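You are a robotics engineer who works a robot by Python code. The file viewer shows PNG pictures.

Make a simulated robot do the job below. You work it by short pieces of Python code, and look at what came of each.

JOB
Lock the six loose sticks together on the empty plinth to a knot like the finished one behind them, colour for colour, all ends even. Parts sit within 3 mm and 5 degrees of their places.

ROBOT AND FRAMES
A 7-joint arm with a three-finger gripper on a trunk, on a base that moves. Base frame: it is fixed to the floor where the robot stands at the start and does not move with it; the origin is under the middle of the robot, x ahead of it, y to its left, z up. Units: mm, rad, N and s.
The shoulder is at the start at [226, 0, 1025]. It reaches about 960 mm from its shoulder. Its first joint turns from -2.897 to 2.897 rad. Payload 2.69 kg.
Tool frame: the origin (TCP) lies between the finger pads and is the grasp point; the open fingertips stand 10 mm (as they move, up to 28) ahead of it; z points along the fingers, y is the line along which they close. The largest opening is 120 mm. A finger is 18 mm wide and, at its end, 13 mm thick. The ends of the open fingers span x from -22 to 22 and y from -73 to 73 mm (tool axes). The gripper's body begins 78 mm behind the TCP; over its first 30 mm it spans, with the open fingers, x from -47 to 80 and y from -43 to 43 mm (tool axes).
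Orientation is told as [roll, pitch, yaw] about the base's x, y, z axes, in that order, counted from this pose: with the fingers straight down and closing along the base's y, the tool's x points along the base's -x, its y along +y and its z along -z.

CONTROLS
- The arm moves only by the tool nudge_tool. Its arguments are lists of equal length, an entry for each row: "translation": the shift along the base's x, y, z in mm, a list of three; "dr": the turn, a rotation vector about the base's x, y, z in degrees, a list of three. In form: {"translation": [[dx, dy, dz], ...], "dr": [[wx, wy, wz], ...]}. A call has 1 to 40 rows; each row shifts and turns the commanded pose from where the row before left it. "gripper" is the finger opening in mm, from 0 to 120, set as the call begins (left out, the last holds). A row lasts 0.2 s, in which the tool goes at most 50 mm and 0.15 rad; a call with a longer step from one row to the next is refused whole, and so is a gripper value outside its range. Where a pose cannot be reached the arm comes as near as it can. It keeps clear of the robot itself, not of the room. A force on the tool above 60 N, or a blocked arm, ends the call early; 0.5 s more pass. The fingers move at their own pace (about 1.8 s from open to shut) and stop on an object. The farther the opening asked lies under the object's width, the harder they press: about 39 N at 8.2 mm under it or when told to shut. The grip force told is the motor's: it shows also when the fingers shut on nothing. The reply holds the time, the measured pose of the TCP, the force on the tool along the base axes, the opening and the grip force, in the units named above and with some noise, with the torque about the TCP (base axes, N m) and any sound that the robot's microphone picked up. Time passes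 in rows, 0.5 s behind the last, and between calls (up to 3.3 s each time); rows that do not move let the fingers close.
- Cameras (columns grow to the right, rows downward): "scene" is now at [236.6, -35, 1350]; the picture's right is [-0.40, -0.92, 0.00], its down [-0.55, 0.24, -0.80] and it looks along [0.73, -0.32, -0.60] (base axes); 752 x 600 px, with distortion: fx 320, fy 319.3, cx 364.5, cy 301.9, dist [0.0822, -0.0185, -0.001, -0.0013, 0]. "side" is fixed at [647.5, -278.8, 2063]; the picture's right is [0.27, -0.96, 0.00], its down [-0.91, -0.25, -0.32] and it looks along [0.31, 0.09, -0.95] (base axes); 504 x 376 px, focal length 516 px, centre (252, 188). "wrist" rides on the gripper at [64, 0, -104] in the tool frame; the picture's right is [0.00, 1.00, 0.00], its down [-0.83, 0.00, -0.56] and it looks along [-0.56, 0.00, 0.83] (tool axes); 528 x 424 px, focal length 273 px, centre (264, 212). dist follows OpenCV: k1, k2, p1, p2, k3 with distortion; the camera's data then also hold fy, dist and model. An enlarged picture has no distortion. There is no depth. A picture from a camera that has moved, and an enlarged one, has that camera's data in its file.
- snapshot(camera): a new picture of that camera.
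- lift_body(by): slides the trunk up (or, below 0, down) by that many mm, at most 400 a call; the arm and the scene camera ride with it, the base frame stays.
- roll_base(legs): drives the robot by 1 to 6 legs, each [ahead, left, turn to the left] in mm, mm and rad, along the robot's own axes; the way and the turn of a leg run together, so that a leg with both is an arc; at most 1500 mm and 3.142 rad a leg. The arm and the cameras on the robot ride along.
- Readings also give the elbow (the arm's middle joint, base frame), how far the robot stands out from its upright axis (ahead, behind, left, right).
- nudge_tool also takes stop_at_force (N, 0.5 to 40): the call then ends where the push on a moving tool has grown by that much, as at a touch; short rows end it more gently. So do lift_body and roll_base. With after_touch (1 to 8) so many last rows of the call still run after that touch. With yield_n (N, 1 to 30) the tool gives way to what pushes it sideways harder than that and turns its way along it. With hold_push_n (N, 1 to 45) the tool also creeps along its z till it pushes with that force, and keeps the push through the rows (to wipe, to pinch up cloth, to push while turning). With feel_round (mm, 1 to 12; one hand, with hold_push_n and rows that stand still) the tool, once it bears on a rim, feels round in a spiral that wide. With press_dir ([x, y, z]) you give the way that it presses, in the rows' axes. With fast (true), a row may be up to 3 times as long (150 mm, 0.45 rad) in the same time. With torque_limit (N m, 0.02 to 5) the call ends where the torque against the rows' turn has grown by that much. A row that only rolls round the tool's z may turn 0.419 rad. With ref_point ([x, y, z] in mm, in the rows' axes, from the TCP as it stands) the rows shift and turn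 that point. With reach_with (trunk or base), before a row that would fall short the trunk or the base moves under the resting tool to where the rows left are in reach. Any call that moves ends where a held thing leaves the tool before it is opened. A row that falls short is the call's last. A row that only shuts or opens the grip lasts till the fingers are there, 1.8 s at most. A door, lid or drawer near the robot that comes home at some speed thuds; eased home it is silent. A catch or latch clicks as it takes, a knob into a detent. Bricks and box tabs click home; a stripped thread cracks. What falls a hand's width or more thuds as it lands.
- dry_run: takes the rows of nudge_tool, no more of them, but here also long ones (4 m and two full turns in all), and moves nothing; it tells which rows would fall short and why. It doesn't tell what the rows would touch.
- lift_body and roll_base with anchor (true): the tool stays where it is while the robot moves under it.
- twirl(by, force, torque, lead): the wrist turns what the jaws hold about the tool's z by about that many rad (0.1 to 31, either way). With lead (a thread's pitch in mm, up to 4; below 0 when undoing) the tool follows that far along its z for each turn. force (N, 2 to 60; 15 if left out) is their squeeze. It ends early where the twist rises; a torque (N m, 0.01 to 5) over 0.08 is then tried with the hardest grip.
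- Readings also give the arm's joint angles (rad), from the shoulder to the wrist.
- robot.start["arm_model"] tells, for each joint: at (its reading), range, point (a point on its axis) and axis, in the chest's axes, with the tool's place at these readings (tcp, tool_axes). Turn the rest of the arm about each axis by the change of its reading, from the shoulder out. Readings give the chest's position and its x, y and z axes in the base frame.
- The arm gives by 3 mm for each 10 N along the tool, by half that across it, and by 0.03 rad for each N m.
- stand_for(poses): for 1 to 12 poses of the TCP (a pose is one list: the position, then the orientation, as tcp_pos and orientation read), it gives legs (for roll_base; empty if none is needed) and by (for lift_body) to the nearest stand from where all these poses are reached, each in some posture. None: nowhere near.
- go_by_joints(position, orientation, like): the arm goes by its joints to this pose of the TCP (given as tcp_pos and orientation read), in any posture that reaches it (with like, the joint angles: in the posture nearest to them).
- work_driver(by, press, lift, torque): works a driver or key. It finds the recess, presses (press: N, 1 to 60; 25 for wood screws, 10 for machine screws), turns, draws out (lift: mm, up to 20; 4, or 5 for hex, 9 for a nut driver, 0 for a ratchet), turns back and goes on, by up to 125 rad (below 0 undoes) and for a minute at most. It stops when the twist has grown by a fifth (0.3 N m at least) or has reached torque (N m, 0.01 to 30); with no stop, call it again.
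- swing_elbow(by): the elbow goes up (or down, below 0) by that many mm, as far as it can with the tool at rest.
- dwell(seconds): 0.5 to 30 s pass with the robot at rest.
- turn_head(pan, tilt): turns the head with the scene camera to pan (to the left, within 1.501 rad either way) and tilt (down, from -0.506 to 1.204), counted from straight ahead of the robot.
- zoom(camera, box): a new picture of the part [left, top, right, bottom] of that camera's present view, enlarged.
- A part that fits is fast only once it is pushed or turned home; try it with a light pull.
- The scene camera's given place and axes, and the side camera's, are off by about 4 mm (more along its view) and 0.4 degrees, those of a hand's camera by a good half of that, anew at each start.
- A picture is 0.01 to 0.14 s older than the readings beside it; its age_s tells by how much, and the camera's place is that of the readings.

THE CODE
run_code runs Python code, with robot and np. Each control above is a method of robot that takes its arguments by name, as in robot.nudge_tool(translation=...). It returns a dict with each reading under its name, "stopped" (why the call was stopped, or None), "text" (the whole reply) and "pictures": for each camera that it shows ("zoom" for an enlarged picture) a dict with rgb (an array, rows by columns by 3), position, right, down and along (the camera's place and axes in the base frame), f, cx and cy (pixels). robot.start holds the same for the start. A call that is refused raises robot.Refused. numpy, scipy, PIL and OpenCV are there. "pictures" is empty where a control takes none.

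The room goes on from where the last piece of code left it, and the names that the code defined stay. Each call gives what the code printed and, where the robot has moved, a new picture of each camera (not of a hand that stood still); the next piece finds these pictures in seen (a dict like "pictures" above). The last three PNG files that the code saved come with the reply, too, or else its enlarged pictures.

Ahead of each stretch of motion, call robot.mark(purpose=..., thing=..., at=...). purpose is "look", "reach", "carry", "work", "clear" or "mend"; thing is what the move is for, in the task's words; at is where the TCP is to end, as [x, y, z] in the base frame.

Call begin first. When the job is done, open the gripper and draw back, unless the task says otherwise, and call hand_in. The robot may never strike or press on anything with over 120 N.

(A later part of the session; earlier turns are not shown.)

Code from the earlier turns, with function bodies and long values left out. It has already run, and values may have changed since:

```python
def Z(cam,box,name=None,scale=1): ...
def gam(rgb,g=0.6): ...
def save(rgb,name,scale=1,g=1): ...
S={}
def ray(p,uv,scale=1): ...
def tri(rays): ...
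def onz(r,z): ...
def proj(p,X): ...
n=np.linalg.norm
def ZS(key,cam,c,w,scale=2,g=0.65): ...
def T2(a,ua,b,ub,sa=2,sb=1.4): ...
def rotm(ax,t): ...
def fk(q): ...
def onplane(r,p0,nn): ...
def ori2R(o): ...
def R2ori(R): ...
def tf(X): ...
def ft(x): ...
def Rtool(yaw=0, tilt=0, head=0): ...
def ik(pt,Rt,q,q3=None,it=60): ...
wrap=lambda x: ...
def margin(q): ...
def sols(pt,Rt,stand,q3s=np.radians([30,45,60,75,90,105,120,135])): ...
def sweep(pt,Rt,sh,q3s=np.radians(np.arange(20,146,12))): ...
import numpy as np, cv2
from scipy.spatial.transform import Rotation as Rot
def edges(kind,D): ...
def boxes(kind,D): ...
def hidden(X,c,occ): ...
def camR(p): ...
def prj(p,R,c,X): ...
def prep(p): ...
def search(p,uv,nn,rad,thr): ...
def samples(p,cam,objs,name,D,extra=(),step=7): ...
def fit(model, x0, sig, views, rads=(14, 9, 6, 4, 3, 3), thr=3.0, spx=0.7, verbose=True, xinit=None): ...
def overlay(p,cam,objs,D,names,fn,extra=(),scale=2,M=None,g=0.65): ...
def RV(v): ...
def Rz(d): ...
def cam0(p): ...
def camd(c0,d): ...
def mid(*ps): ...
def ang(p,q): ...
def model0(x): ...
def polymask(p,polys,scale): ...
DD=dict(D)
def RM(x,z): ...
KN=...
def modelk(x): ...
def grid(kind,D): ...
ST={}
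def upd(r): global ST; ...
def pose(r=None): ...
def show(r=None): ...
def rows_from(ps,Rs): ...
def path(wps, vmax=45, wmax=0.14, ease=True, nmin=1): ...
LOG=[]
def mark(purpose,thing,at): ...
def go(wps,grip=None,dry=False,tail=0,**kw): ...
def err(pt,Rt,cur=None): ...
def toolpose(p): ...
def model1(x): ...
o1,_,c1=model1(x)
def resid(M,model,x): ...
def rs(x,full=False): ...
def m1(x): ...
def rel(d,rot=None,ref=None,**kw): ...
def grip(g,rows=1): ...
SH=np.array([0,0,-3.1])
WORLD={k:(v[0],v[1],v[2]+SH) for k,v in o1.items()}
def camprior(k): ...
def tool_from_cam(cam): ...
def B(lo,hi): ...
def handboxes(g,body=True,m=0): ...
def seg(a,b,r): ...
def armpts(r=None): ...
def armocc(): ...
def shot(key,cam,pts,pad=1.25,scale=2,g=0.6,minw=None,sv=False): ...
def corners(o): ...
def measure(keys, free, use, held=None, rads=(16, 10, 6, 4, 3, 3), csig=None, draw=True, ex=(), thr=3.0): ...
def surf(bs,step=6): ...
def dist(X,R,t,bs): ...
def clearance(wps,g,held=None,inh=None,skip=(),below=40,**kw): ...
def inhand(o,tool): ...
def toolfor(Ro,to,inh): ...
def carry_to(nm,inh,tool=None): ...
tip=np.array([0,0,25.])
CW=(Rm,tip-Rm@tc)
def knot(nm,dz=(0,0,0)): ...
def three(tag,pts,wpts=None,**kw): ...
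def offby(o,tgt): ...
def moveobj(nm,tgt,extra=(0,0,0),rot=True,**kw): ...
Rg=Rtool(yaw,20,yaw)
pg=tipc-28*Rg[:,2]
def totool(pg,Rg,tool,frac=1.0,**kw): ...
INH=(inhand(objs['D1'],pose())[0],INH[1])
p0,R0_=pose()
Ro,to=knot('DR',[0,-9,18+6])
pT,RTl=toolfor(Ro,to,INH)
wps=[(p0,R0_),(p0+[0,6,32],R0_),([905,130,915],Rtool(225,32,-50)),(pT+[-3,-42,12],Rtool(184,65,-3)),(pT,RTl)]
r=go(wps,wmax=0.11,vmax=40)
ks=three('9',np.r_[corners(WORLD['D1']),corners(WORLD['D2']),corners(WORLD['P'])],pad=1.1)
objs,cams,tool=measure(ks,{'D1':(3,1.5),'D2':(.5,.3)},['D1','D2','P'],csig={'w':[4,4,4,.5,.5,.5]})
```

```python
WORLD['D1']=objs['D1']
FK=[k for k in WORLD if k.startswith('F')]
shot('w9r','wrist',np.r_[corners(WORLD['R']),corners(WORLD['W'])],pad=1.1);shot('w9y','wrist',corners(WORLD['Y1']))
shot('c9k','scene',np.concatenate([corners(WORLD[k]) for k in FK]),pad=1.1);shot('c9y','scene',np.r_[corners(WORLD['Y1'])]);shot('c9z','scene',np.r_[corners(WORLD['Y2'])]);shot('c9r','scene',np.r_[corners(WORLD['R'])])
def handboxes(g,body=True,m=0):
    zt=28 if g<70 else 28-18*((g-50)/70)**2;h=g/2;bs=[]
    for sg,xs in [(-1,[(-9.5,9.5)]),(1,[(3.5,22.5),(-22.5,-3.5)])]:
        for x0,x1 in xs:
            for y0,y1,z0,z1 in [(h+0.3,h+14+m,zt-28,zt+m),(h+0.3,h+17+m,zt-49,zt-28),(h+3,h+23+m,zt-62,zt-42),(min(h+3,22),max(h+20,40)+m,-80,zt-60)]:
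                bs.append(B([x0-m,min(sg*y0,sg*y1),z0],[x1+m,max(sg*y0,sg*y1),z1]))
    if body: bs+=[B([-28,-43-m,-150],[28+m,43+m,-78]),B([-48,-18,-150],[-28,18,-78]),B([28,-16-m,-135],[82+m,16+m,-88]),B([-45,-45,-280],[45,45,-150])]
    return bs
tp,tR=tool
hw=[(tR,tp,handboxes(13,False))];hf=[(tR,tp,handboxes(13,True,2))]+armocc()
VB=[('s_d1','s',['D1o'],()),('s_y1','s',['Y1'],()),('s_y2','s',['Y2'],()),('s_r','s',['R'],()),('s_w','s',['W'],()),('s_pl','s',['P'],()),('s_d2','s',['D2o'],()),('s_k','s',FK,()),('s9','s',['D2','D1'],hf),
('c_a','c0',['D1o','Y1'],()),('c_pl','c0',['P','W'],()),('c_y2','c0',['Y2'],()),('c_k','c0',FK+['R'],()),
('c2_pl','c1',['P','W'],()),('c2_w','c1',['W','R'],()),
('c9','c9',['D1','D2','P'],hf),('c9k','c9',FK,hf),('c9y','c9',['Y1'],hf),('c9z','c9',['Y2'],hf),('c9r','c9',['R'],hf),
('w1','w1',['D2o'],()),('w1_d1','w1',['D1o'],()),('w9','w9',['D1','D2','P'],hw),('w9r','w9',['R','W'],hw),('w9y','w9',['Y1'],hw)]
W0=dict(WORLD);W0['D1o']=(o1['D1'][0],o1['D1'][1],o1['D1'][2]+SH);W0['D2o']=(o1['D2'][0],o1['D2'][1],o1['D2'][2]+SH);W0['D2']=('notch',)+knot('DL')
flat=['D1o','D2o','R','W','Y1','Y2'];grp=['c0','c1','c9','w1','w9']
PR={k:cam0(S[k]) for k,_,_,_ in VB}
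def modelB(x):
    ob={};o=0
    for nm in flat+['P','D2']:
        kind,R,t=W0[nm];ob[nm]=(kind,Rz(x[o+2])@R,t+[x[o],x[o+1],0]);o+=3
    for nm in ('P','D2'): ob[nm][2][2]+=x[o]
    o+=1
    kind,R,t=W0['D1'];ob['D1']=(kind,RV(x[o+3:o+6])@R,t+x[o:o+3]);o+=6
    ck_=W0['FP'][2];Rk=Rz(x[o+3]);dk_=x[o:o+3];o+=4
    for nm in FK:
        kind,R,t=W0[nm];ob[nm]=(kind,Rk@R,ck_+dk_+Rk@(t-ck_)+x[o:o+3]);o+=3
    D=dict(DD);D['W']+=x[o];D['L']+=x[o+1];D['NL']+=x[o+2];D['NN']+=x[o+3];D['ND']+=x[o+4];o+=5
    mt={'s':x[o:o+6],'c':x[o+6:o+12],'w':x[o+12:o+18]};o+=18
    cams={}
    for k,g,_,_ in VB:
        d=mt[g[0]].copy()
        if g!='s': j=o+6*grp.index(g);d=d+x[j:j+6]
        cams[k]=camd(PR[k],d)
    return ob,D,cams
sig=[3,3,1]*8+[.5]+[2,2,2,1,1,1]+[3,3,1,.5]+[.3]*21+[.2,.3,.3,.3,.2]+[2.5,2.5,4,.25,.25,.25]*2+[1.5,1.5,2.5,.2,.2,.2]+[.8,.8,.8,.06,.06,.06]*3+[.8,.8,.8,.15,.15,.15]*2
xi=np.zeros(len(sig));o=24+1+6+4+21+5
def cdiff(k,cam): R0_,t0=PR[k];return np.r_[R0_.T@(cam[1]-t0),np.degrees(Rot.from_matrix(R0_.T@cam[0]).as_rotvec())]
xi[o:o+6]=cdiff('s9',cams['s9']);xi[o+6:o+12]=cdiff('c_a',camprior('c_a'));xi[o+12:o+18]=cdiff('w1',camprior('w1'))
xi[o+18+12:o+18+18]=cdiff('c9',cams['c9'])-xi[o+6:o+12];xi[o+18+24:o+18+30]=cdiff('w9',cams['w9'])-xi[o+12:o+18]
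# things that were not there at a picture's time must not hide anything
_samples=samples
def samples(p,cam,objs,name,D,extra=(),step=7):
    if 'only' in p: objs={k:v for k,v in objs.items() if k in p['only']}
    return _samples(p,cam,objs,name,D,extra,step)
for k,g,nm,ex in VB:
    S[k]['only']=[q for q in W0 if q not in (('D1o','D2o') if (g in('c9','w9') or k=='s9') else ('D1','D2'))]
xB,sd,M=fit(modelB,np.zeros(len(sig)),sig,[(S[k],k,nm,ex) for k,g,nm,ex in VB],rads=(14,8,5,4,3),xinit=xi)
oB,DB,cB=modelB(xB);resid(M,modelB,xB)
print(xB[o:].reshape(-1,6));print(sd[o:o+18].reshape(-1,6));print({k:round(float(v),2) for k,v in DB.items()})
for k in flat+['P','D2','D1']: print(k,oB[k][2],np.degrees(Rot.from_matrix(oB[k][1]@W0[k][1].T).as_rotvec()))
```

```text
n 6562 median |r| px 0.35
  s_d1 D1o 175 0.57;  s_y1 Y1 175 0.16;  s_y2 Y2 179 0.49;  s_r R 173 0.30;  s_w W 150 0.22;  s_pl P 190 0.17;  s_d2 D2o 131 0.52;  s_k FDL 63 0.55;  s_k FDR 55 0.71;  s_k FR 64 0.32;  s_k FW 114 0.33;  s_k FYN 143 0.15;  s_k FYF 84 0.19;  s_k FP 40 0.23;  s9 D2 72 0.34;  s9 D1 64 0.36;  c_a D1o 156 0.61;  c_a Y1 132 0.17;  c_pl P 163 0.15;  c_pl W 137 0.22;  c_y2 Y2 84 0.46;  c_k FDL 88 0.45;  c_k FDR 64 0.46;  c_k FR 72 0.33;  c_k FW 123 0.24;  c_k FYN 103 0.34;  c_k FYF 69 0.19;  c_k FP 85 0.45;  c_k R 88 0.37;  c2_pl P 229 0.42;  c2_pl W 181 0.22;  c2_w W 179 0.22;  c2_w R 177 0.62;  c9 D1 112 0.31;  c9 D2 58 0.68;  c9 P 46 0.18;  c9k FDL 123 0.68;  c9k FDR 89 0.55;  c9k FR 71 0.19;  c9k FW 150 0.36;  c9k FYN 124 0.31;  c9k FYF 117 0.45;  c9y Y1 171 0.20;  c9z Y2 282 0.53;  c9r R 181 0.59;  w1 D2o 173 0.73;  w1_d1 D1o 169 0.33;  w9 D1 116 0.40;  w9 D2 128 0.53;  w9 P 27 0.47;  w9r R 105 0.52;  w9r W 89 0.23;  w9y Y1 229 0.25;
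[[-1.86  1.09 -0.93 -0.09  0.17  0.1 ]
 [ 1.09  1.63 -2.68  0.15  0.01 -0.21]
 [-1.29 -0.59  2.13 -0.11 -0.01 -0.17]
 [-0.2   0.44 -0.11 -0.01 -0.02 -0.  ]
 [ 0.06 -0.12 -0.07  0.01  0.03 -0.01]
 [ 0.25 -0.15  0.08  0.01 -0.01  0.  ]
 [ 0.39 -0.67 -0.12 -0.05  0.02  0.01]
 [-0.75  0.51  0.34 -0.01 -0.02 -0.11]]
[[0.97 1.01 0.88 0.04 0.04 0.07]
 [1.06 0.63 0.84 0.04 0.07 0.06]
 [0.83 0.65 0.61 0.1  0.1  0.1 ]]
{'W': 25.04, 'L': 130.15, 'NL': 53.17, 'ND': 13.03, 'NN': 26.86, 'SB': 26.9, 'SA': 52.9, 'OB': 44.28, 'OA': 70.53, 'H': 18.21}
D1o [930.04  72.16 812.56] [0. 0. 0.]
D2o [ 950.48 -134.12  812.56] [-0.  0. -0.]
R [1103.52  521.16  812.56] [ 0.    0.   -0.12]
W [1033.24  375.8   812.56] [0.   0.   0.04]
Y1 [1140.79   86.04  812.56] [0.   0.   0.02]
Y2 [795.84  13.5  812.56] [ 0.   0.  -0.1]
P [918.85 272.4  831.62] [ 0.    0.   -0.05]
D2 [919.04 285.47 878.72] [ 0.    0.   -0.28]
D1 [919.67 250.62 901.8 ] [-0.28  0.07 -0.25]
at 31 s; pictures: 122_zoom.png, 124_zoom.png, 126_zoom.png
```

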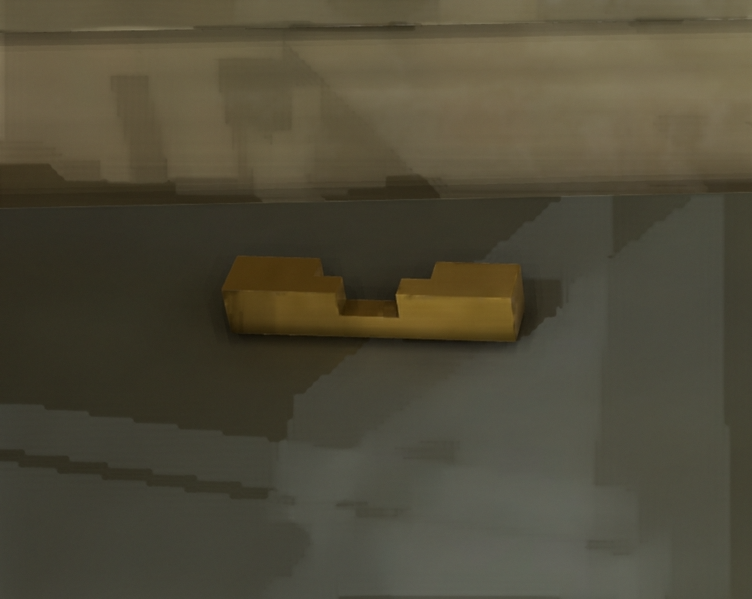

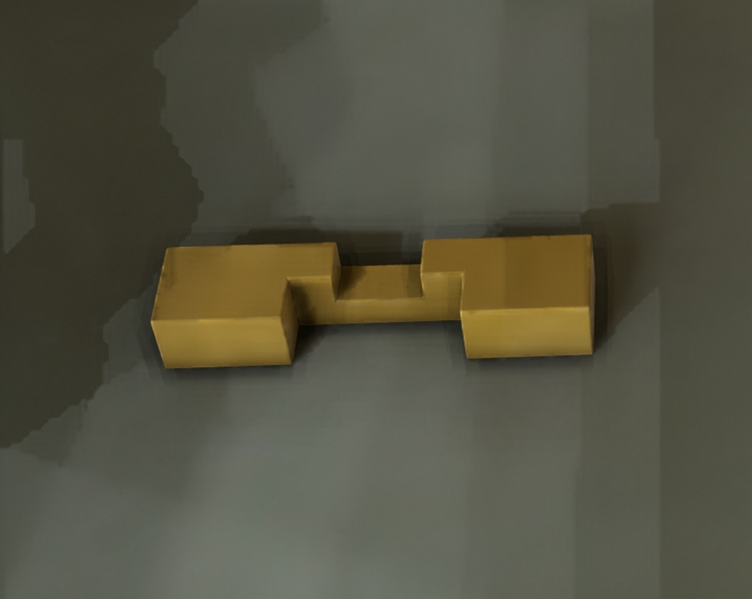

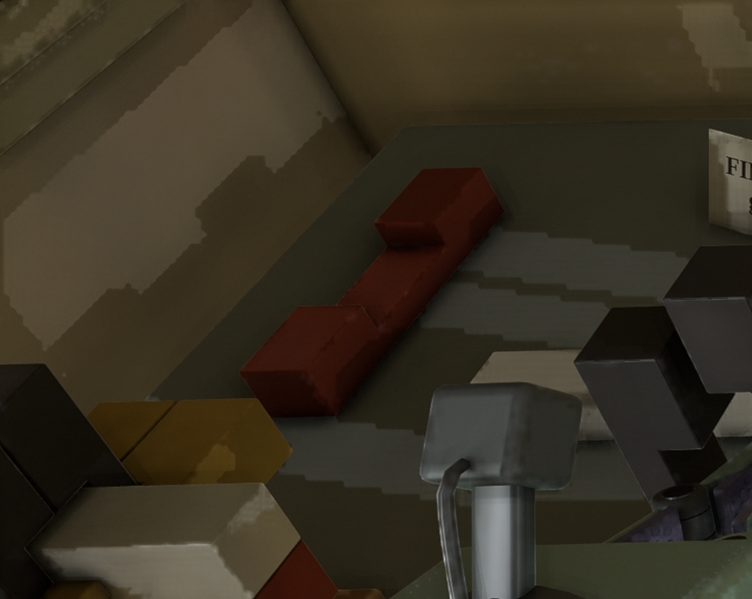

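```python
for k in list(WORLD): WORLD[k]=oB[k]
DD.update(W=25.1,L=130.1,NL=53.0,NN=26.9,ND=13.0)
XS,XC,XWB=xB[o:o+6].copy(),xB[o+6:o+12].copy(),xB[o+12:o+18].copy();SH=np.zeros(3)
# hand camera's turn in the tool frame, from the refit
Rs_=[pose(r_)[1].T@camprior(k)[0] for k,r_ in [('w_a',robot.start),('w1',LOG[0]),('w9',ST)]]
Rm=Rot.from_matrix(np.array(Rs_)).mean().as_matrix();tc=CW[0].T@(tip-CW[1]);CW=(Rm,tip-Rm@tc);print(CW[1])
def extra_shots(tag,cam,nms):
    out=[]
    for i,nm in enumerate(nms):
        shot(cam[0].replace('s','c' if cam=='scene' else 's')+tag+'x%d'%i,cam,np.concatenate([corners(WORLD[q]) for q in nm]),pad=1.15);out.append(cam[0].replace('s','c' if cam=='scene' else 's')+tag+'x%d'%i)
    return out
def look(tag,main,free,wx=(),cx=(),draw=True,pad=1.1,**kw):
    kx=extra_shots(tag,'wrist',wx)+extra_shots(tag,'scene',cx)
    ks=three(tag,np.concatenate([corners(WORLD[q]) for q in main]),pad=pad)
    use={k:list(nm) for k,nm in zip(kx,list(wx)+list(cx))};use.update({k:list(main) for k in ks})
    return measure(kx+ks,free,use,draw=draw,**kw)
mark('carry','second dark stick',pose()[0]+[-1,9,-3])
moveobj('D1',knot('DR',[0,-0.25,18+2]),vmax=3,nmin=3)
objs,cams,tool=look('10',['D1','D2','P'],{'D1':(2,1),'D2':(.3,.1)},wx=[['R','W'],['Y1']],cx=[['Y2'],['R']])
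WORLD['D1']=objs['D1'];print(offby(objs['D1'],knot('DR')),offby(objs['D2'],knot('DL')))
```

```text
[  63.6    -1.16 -100.94]
  correct [-0.87  8.53 -3.08] [ 0.3  -0.1   1.35]
t 32.6 tcp(b,a,z) [895.58 251.98 895.2 ] F [-0.16  0.69 -0.7 ] gap 13.0 grip 31.8 stopped None
  q [-1.63  1.46  1.67  2.2   2.29  0.4  -0.61] elbow [315. 289. 986.] chest z 1030.1
{"joints allow a turn about the tool's z of": [4.363, -3.142]}
n 1559 median |r| px 0.41
  w10x0 R 115 0.53;  w10x0 W 86 0.19;  w10x1 Y1 262 0.26;  c10x0 Y2 282 0.43;  c10x1 R 178 0.71;  s10 D1 62 0.40;  s10 D2 51 0.30;  s10 P 47 0.16;  c10 D1 112 0.40;  c10 D2 51 0.70;  c10 P 69 0.33;  w10 D1 120 0.50;  w10 D2 97 0.70;  w10 P 27 0.46;
  D1 at [918.77 259.   898.47] moved [-0.03 -0.15 -0.24  0.22 -0.04 -0.12] sd [0.09 0.09 0.13 0.07 0.08 0.22]
  D2 at [919.07 285.54 878.62] moved [ 0.04  0.07 -0.1   0.06  0.01 -0.01] sd [0.11 0.11 0.12 0.08 0.08 0.09]
  cam c [-0.01  0.8   0.4   0.07  0.   -0.01]
  cam s [-0.01 -0.01 -0.    0.   -0.    0.  ]
  cam w [ 1.04  0.27  1.67 -0.01 -0.14 -0.06]
  tool [896.13 252.1  894.25] minus reading [ 0.55  0.12 -0.95] [0.01 0.08 0.09]
(array([  0.03,   0.4 , -19.76]), array([-0.22,  0.04,  0.12])) (array([-0.18, -0.14,  0.1 ]), array([-0.06, -0.01,  0.23]))
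at 33 s; pictures: scene, wrist, side, o_s10.png, o_c10.png, o_w10.png
```

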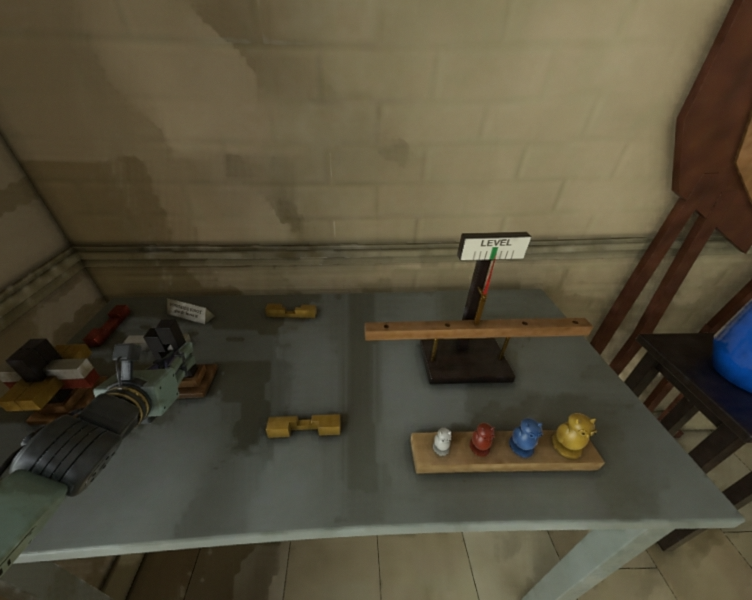

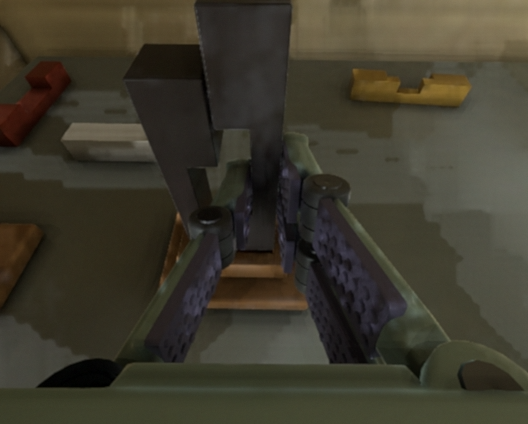

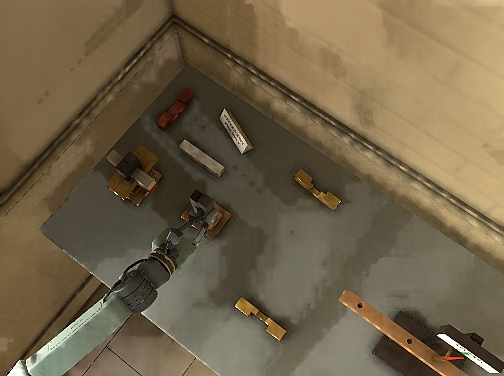

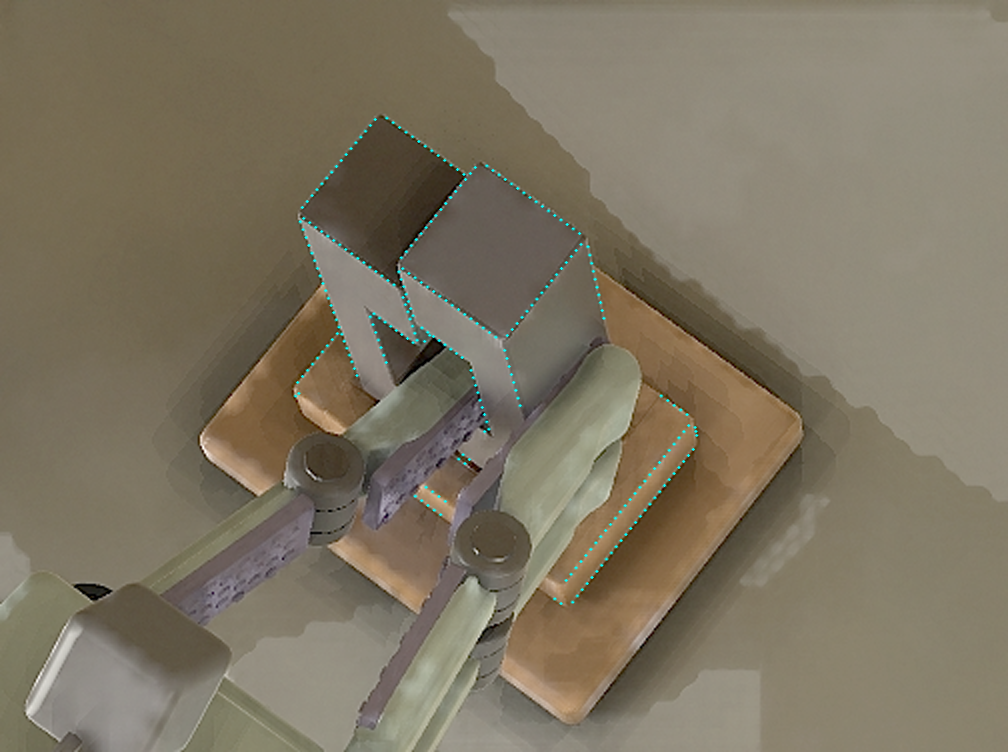

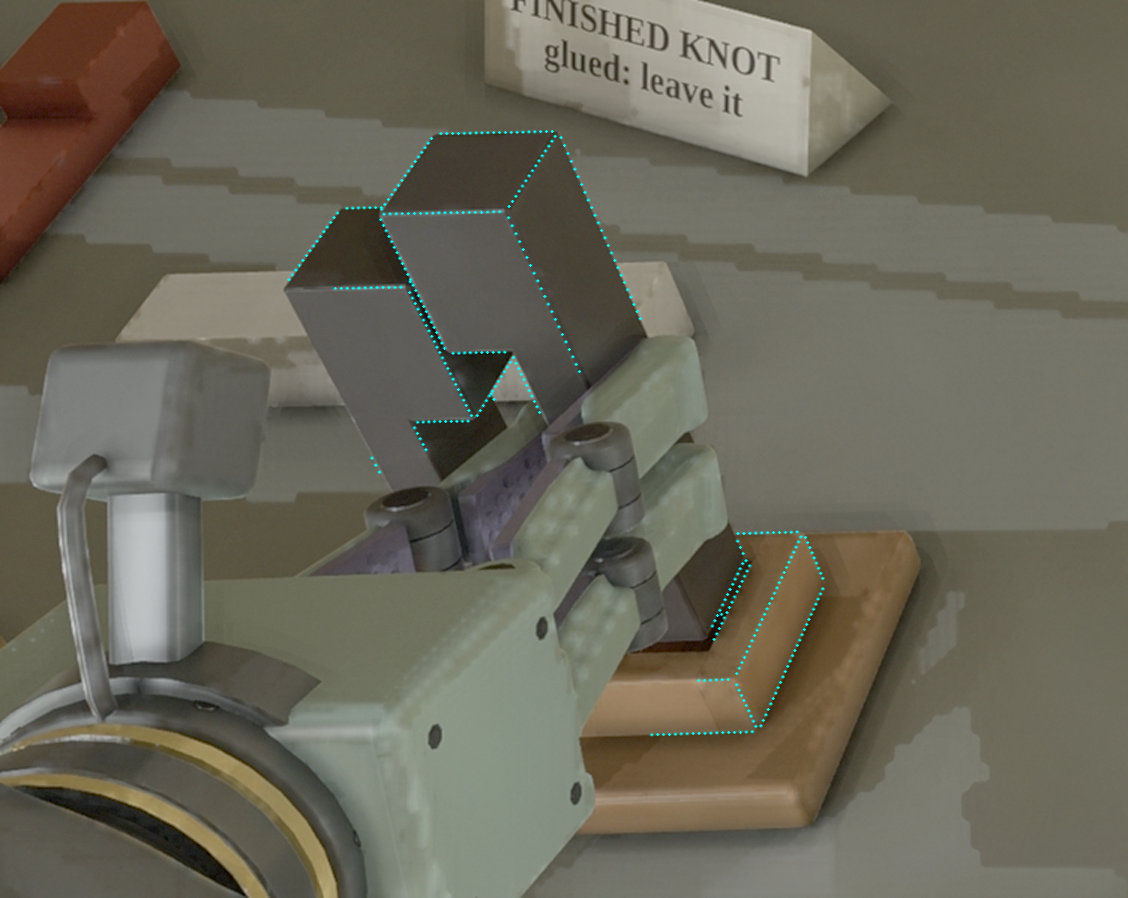

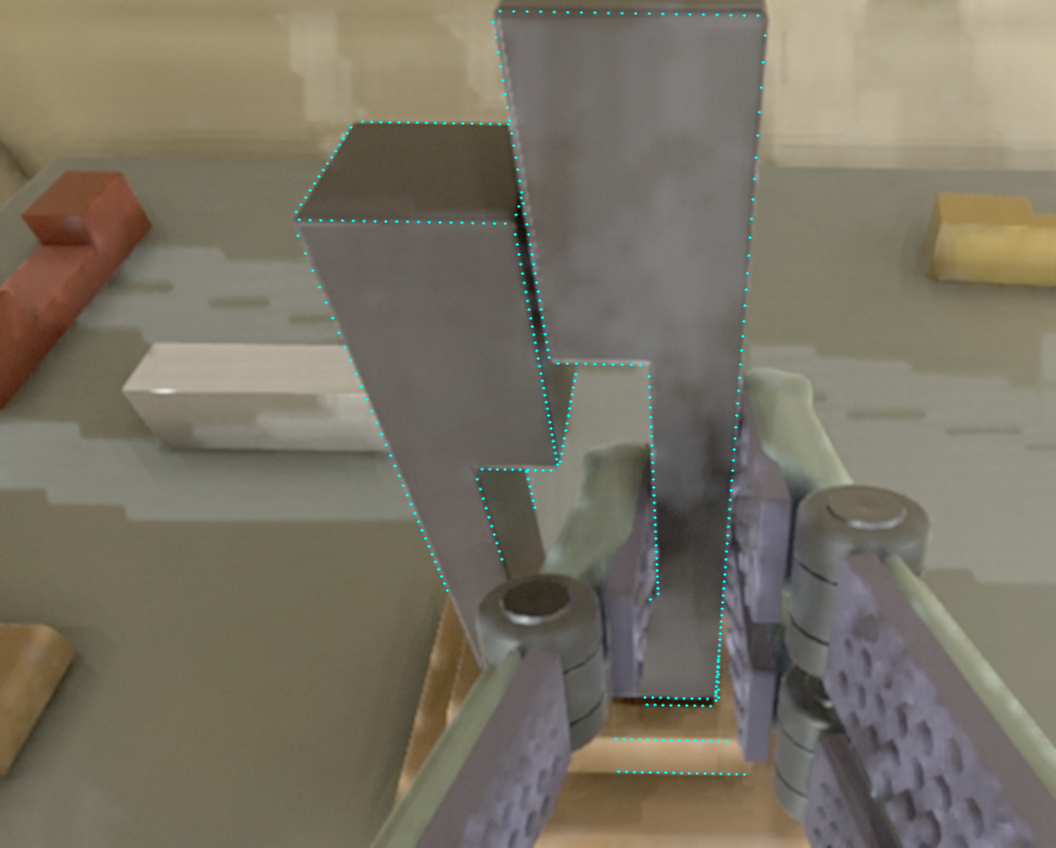

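```python
WORLD['D2']=objs['D2']
mark('carry','second dark stick',pose()[0]+[0,0,-20])
r=moveobj('D1',knot('DR',[0.15,0.0,-0.3]),vmax=2.5,stop_at_force=4,tail=2)
objs,cams,tool=look('11',['D1','D2','P'],{'D1':(2,1),'D2':(.3,.1)},wx=[['R','W'],['Y1']],cx=[['Y2'],['R']],draw=False)
WORLD['D1']=objs['D1'];print(offby(objs['D1'],knot('DR')),offby(objs['D2'],knot('DL')))
save(S['w11']['rgb'],'w11',2,0.55)
```

```text
correct [  0.18   0.4  -20.06] [-0.22  0.04  0.12]
t 35.2 tcp(b,a,z) [896.28 252.68 875.1 ] F [-0.17  0.15  0.1 ] gap 13.0 grip 31.8 stopped None
  q [-1.63  1.41  1.7   2.19  2.33  0.39 -0.58] elbow [314. 287. 969.] chest z 1030.2
{'mean force': [-0.03, 0.05, 0.29], "joints allow a turn about the tool's z of": [4.189, -3.316]}
n 1556 median |r| px 0.39
  w11x0 R 102 0.58;  w11x0 W 102 0.18;  w11x1 Y1 255 0.23;  c11x0 Y2 281 0.42;  c11x1 R 178 0.71;  s11 D1 61 0.37;  s11 D2 66 0.30;  s11 P 44 0.16;  c11 D1 99 0.39;  c11 D2 82 0.54;  c11 P 42 0.23;  w11 D1 103 0.49;  w11 D2 107 0.46;  w11 P 34 0.77;
  D1 at [918.98 259.73 878.93] moved [ 0.03  0.34  0.51  0.41 -0.31 -0.07] sd [0.13 0.11 0.14 0.1  0.14 0.24]
  D2 at [918.98 285.82 878.72] moved [-0.09  0.29  0.11  0.09  0.02  0.02] sd [0.1  0.09 0.13 0.06 0.07 0.09]
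  cam c [-0.14  0.73  0.33  0.08  0.02 -0.02]
  cam s [-0.   -0.01 -0.    0.   -0.    0.  ]
  cam w [-0.26  0.17  1.7   0.05  0.07 -0.03]
  tool [896.25 252.79 874.44] minus reading [-0.02  0.11 -0.66] [ 0.05 -0.02  0.23]
(array([-0.18, -0.34, -0.21]), array([-0.41,  0.31,  0.07])) (array([-0.08, -0.43, -0.01]), array([-0.15, -0.03,  0.21]))
at 35 s; pictures: scene, wrist, side, w11.png
```

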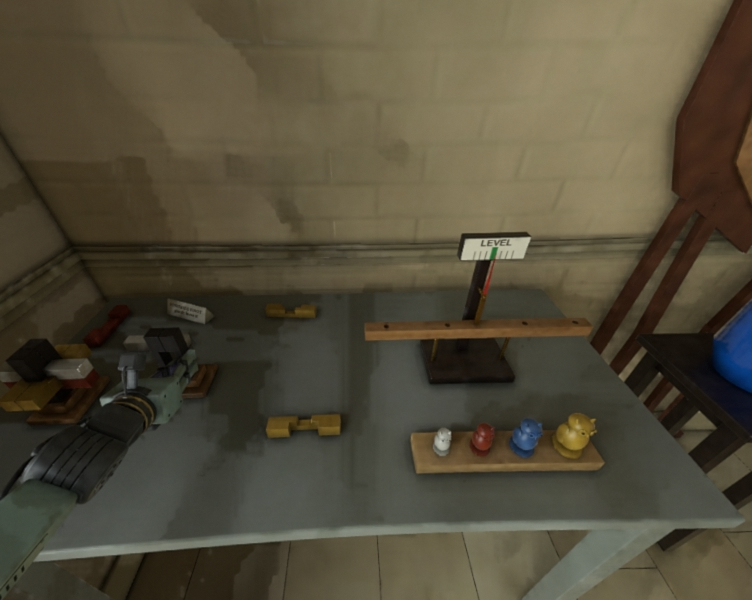

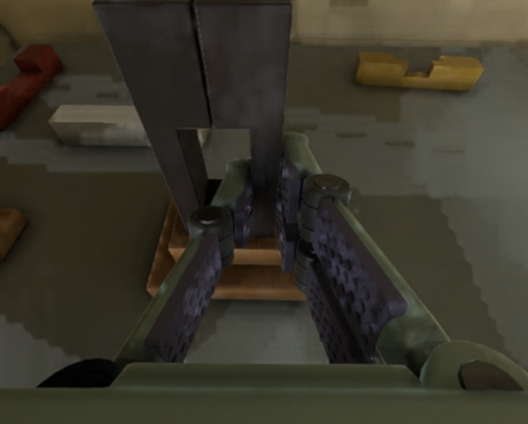

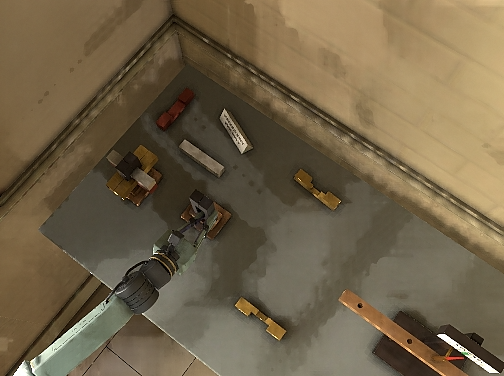

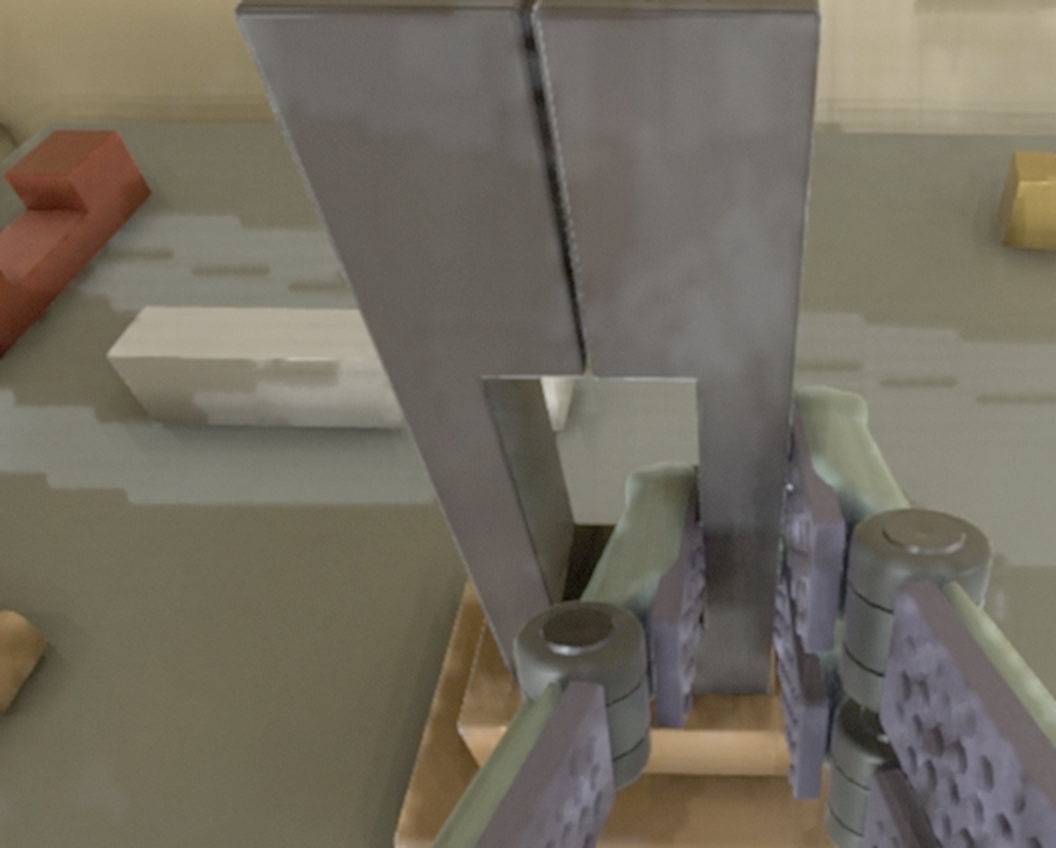

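```python
WORLD['D2']=objs['D2']
for nm,a,b in [('rail top',(626,78),(499,212)),('rail mid',(632,116),(511,226)),('rail bottom',(641,163),(527,290))]:
    X,e=T2('s_c',a,'c_c',b);print(nm,tf(X),e)
keys4={'Rpick':((1146,521,834),Rtool(180,10)),'Rpre':((1140,521,880),Rtool(180,10)),'Rin':((1045,272,894),Rtool(180,10)),'Rpl':((962,272,886),Rtool(180,10)),
'Y2':((796,-39,832),Rtool(90)),'Y2pl':((932,220,897),Rtool(90)),'Y1':((1137,42,845),Rtool(85)),'Y1pl':((906,228,920),Rtool(90)),'W':((1033,325,834),Rtool(90)),'Wpl':((970,272,912),Rtool(180))}
print(' '*12,*['%11s'%k for k in keys4])
for sb in (490,520):
    for sa in (130,160,190):
        row=[]
        for k,(pt,Rt) in keys4.items():
            o=[x for x in sweep(pt,Rt,(sb,sa,1028),np.radians(np.arange(60,125,10))) if x[2][2]>900]
            b=max(o,key=lambda x:x[0]) if o else None
            row.append('%6.2f/%4d'%(b[0],b[2][1]) if o else '          -')
        print('%12s'%str((sb,sa)),*row)
```

```text
rail top [1271.39  641.6   942.38] [4.8 4.8]
rail mid [1258.73  629.18  936.82] [4.2 4.2]
rail bottom [1264.86  637.98  885.33] [4.1 4.1]
                   Rpick        Rpre         Rin         Rpl          Y2        Y2pl          Y1        Y1pl           W         Wpl
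  (490, 130)           -           -   0.42/ 432   0.45/ 465   0.24/ 317   0.33/ 446   0.40/ 233   0.32/ 450   0.43/ 431   0.30/ 444
  (490, 160)   0.48/ 389   0.47/ 392   0.41/ 453   0.44/ 488   0.29/ 318   0.34/ 466   0.40/ 243   0.31/ 471   0.43/ 455   0.30/ 466
  (490, 190)   0.54/ 436   0.46/ 438   0.41/ 474   0.44/ 510   0.35/ 319   0.34/ 485   0.41/ 250   0.30/ 491   0.44/ 478   0.31/ 487
  (520, 130)   0.54/ 393   0.47/ 394   0.43/ 445   0.47/ 473   0.16/ 313   0.37/ 455   0.40/ 265   0.26/ 453   0.44/ 445   0.32/ 455
  (520, 160)   0.53/ 434   0.46/ 435   0.42/ 467   0.47/ 497   0.22/ 314   0.38/ 476   0.40/ 275   0.24/ 475   0.45/ 470   0.33/ 477
  (520, 190)   0.53/ 470   0.45/ 470   0.42/ 488   0.46/ 519   0.27/ 314   0.38/ 495   0.40/ 282   0.23/ 495   0.45/ 493   0.34/ 499
at 35 s; pictures: none, as the robot has not moved
```

```python
p0,R0_=pose()
pU=np.array([885,190,1015.]);RU=Rtool(180,14)
wps=[(p0,R0_),(p0-36*R0_[:,2],R0_),([835,232,935],Rtool(180,52)),(pU,RU)]
clearance(wps,23);t=go(wps,dry=True,wmax=0.12,vmax=30)
if 'every row' in t:
    mark('clear','second dark stick',pU);grip(23)
    r=go(wps,wmax=0.12,vmax=30);err(pU,RU)
    objs,cams,tool=look('12',['D1','D2','P'],{'D1':(.5,.2),'D2':(.5,.2)},cx=[['Y2'],['W']],draw=True)
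    print(offby(objs['D1'],knot('DR')),offby(objs['D2'],knot('DL')))
```

```text
clear hand ['D1 4.2@0/29', 'D2 4.5@0/29', 'P 12.8@0/29', 'plinthbase 30.8@0/29']
11 rows: every row is in reach
t 35.8 tcp(b,a,z) [896.26 252.46 874.8 ] F [-0.34 -0.24  0.8 ] gap 22.5 grip 0.1 stopped None
  q [-1.63  1.41  1.7   2.19  2.32  0.39 -0.58] elbow [315. 288. 968.] chest z 1030.1
t 39.4 tcp(b,a,z) [ 883.97  188.19 1016.  ] F [-0.39  0.17  0.4 ] gap 22.5 grip 0.0 stopped None
  q [-1.11  1.84  1.23  1.77  1.32  1.6  -0.38] elbow [ 496.  288. 1138.] chest z 1029.6
{"joints allow a turn about the tool's z of": [3.316, -2.618]}
  off target [-1.03 -1.81  1.  ] [ 0.17 -0.09  0.32]
n 1158 median |r| px 0.45
  c12x0 Y2 280 0.48;  c12x1 W 81 0.19;  c12 D1 164 0.39;  c12 D2 152 0.50;  c12 P 149 0.48;  w12 D1 116 0.57;  w12 D2 80 0.39;  w12 P 136 0.60;
  D1 at [919.17 260.13 878.81] moved [ 0.19  0.4  -0.12 -0.29  0.02  0.23] sd [0.12 0.12 0.17 0.08 0.09 0.15]
  D2 at [918.88 285.54 879.  ] moved [-0.1  -0.28  0.27  0.24  0.02  0.33] sd [0.18 0.15 0.18 0.08 0.1  0.14]
  cam c [-0.33  0.73  0.21  0.08  0.03 -0.03]
  cam s [0. 0. 0. 0. 0. 0.]
  cam w [-1.79 -0.51  2.36  0.02  0.02  0.28]
  tool [ 883.06  190.2  1013.41] minus reading [-0.91  2.01 -2.59] [-0.14 -0.01 -0.16]
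(array([-0.37, -0.73, -0.09]), array([-0.12,  0.28, -0.16])) (array([ 0.02, -0.14, -0.28]), array([-0.39, -0.06, -0.12]))
at 39 s; pictures: scene, wrist, side, o_s12.png, o_c12.png, o_w12.png
```

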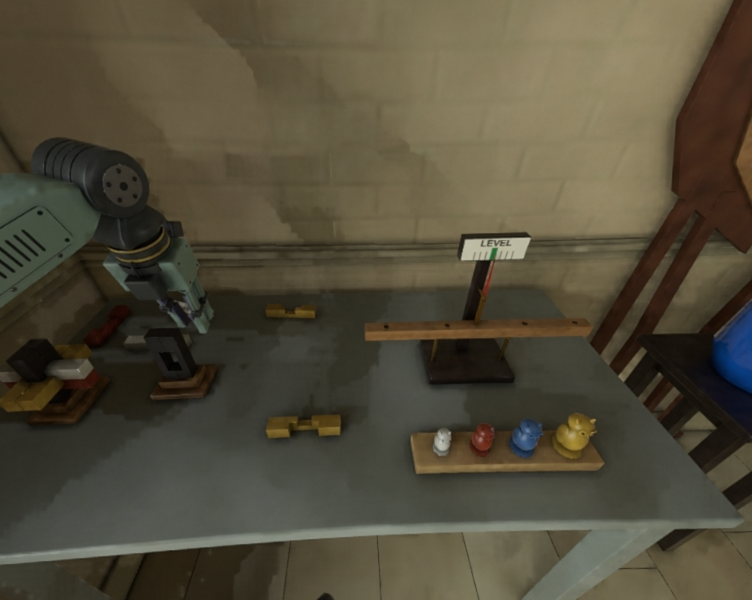

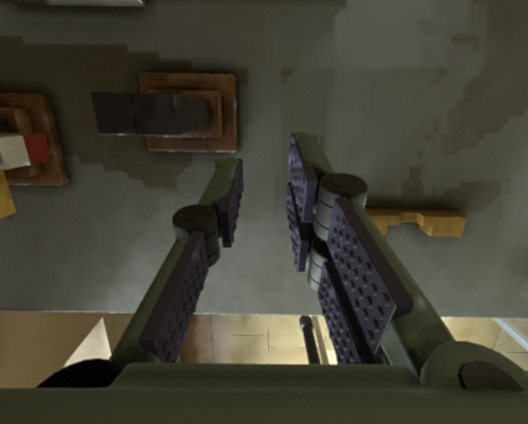

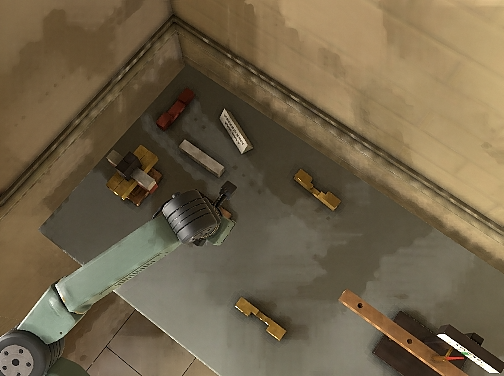

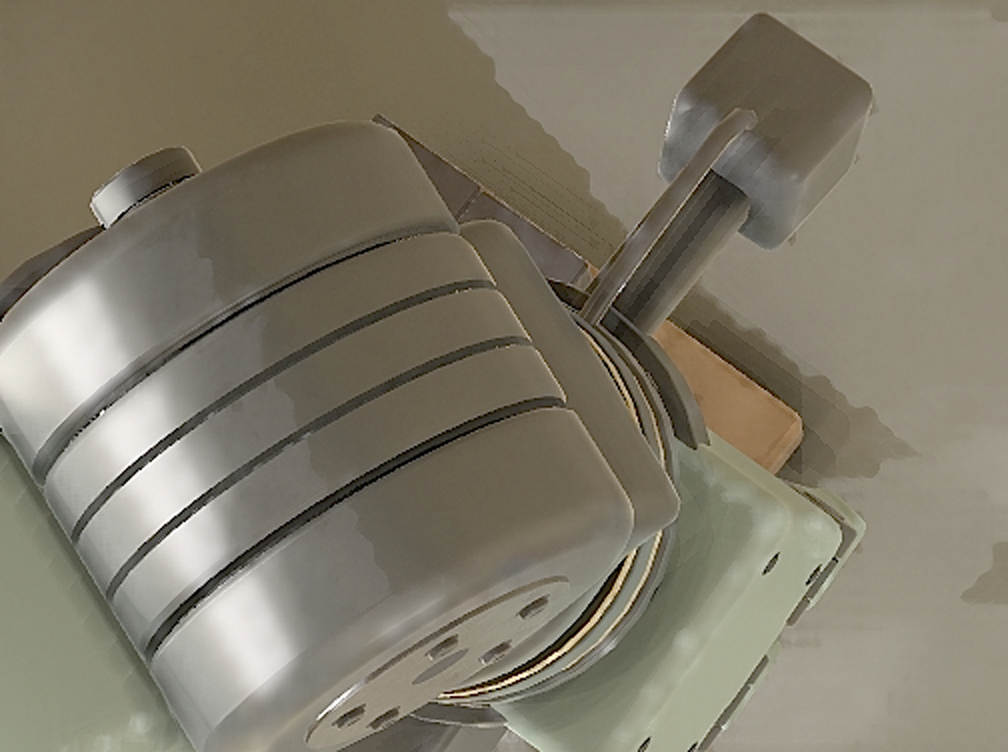

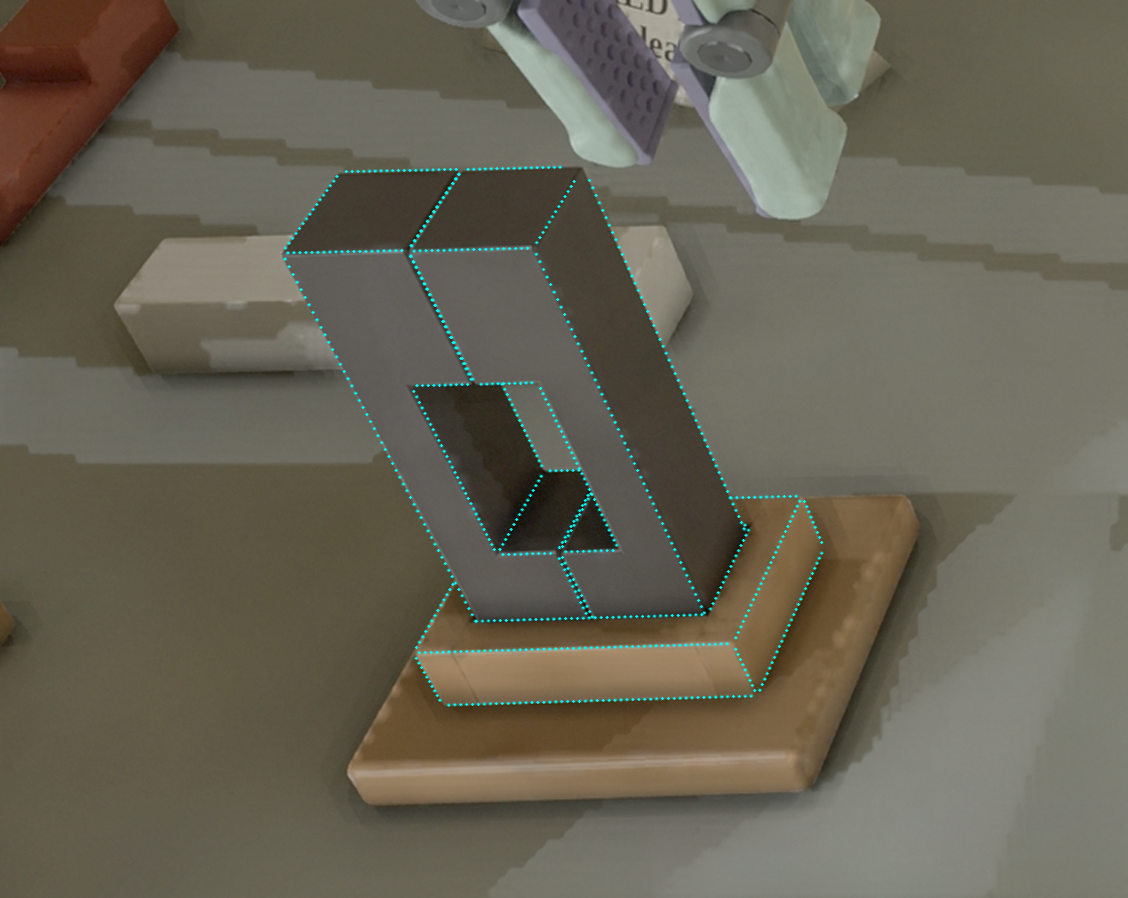

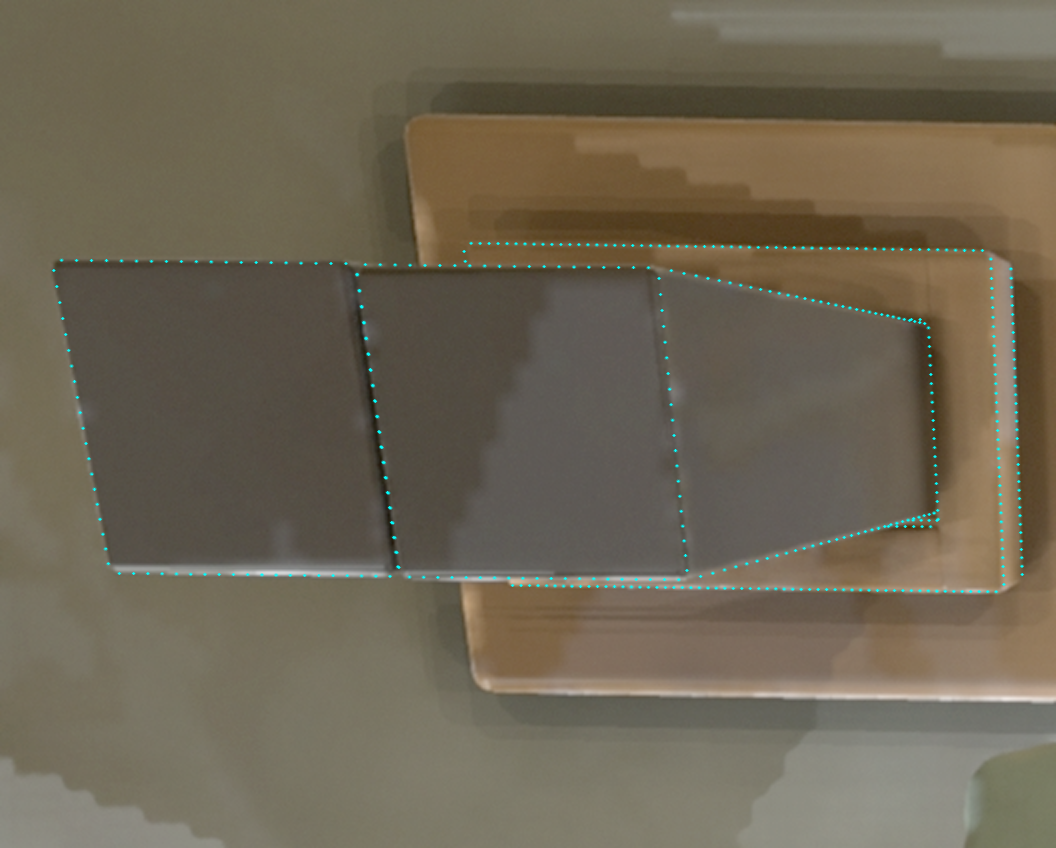

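```python
_samples2=samples
def samples(p,cam,objs,name,D,extra=(),step=7):
    ei,ts,uv,nn=_samples2(p,cam,objs,name,D,extra,step)
    if len(ei)==0: return ei,ts,uv,nn
    kind,Ro,to=objs[name];E=edges(kind,D);X=(E[ei,0]*(1-ts[:,None])+E[ei,1]*ts[:,None])@Ro.T+to;dX=(E[ei,1]-E[ei,0])@Ro.T;dX/=n(dX,axis=1)[:,None];ok=np.ones(len(ei),bool)
    for k,(kd,R,t) in objs.items():
        if k==name or n(t-to)>140 or ('only' in p and k not in p['only']): continue
        F=edges(kd,D)@R.T+t;a=F[:,0];d=F[:,1]-F[:,0];l2=(d*d).sum(1)
        s=np.clip(((X[:,None]-a)*d).sum(2)/l2,0,1);ds=n(X[:,None]-a-s[...,None]*d,axis=2);par=np.abs(dX@(d/np.sqrt(l2)[:,None]).T)>0.9
        ok&=~((ds<2.2)&par).any(1)
    return ei[ok],ts[ok],uv[ok],nn[ok]
for nm,kn in (('D1','DR'),('D2','DL')): WORLD[nm]=('notch',knot(kn)[0],np.r_[WORLD[nm][2][:2],knot(kn)[1][2]])
objs,cams,tool=measure(['c12x0','c12x1','c12','w12'],{'D1':([.5,.5,.1],[.03,.03,.5]),'D2':([.5,.5,.1],[.03,.03,.5])},{'c12x0':['Y2'],'c12x1':['W'],'c12':['D1','D2','P'],'w12':['D1','D2','P']},draw=False,rads=(8,5,4,3))
print(offby(objs['D1'],knot('DR')),offby(objs['D2'],knot('DL')));WORLD['D1']=objs['D1'];WORLD['D2']=objs['D2']
sh=tf(np.array(ST['chest position'])+[100,0,0]);d=ft([510-sh[0],175-sh[1],0]);print(d)
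mark('reach','red stick',pose()[0]+tf(d))
r=upd(robot.roll_base(legs=[[float(d[0]),float(d[1]),0.0]]));show();print(r['robot x, y, heading'],tf(np.array(ST['chest position'])+[100,0,0]))
```

```text
n 1027 median |r| px 0.45
  c12x0 Y2 280 0.47;  c12x1 W 81 0.18;  c12 D1 123 0.62;  c12 D2 111 0.43;  c12 P 150 0.49;  w12 D1 90 0.48;  w12 D2 58 0.55;  w12 P 134 0.50;
  D1 at [919.06 260.16 878.71] moved [ 0.08  0.43 -0.01 -0.   -0.01  0.63] sd [0.1  0.11 0.08 0.03 0.03 0.22]
  D2 at [919.04 285.75 878.72] moved [ 0.07 -0.07  0.01  0.01  0.01  0.36] sd [0.11 0.11 0.08 0.03 0.03 0.22]
  cam c [-0.49  0.85  0.04  0.09  0.04 -0.04]
  cam w [-1.96 -1.02  1.26 -0.14  0.12  0.15]
  tool [ 883.61  190.17 1014.37] minus reading [-0.37  1.98 -1.63] [-0.2   0.14 -0.  ]
(array([-0.26, -0.77,  0.01]), array([ 0.  ,  0.01, -0.63])) (array([-0.15, -0.35, -0.01]), array([-0.01, -0.01, -0.36]))
[155.54 181.41   0.  ]
t 41.8 tcp(b,a,z) [ 966.16  415.54 1013.9 ] F [-0.42 -0.59  1.1 ] gap 22.5 grip 0.2 stopped None
  q [-1.11  1.84  1.23  1.77  1.32  1.6  -0.38] elbow [ 574.  516. 1140.] chest z 1029.4
[314.1, -18.3, -0.003] [ 509.31  176.12 1029.4 ]
at 42 s; pictures: scene, wrist, side
```

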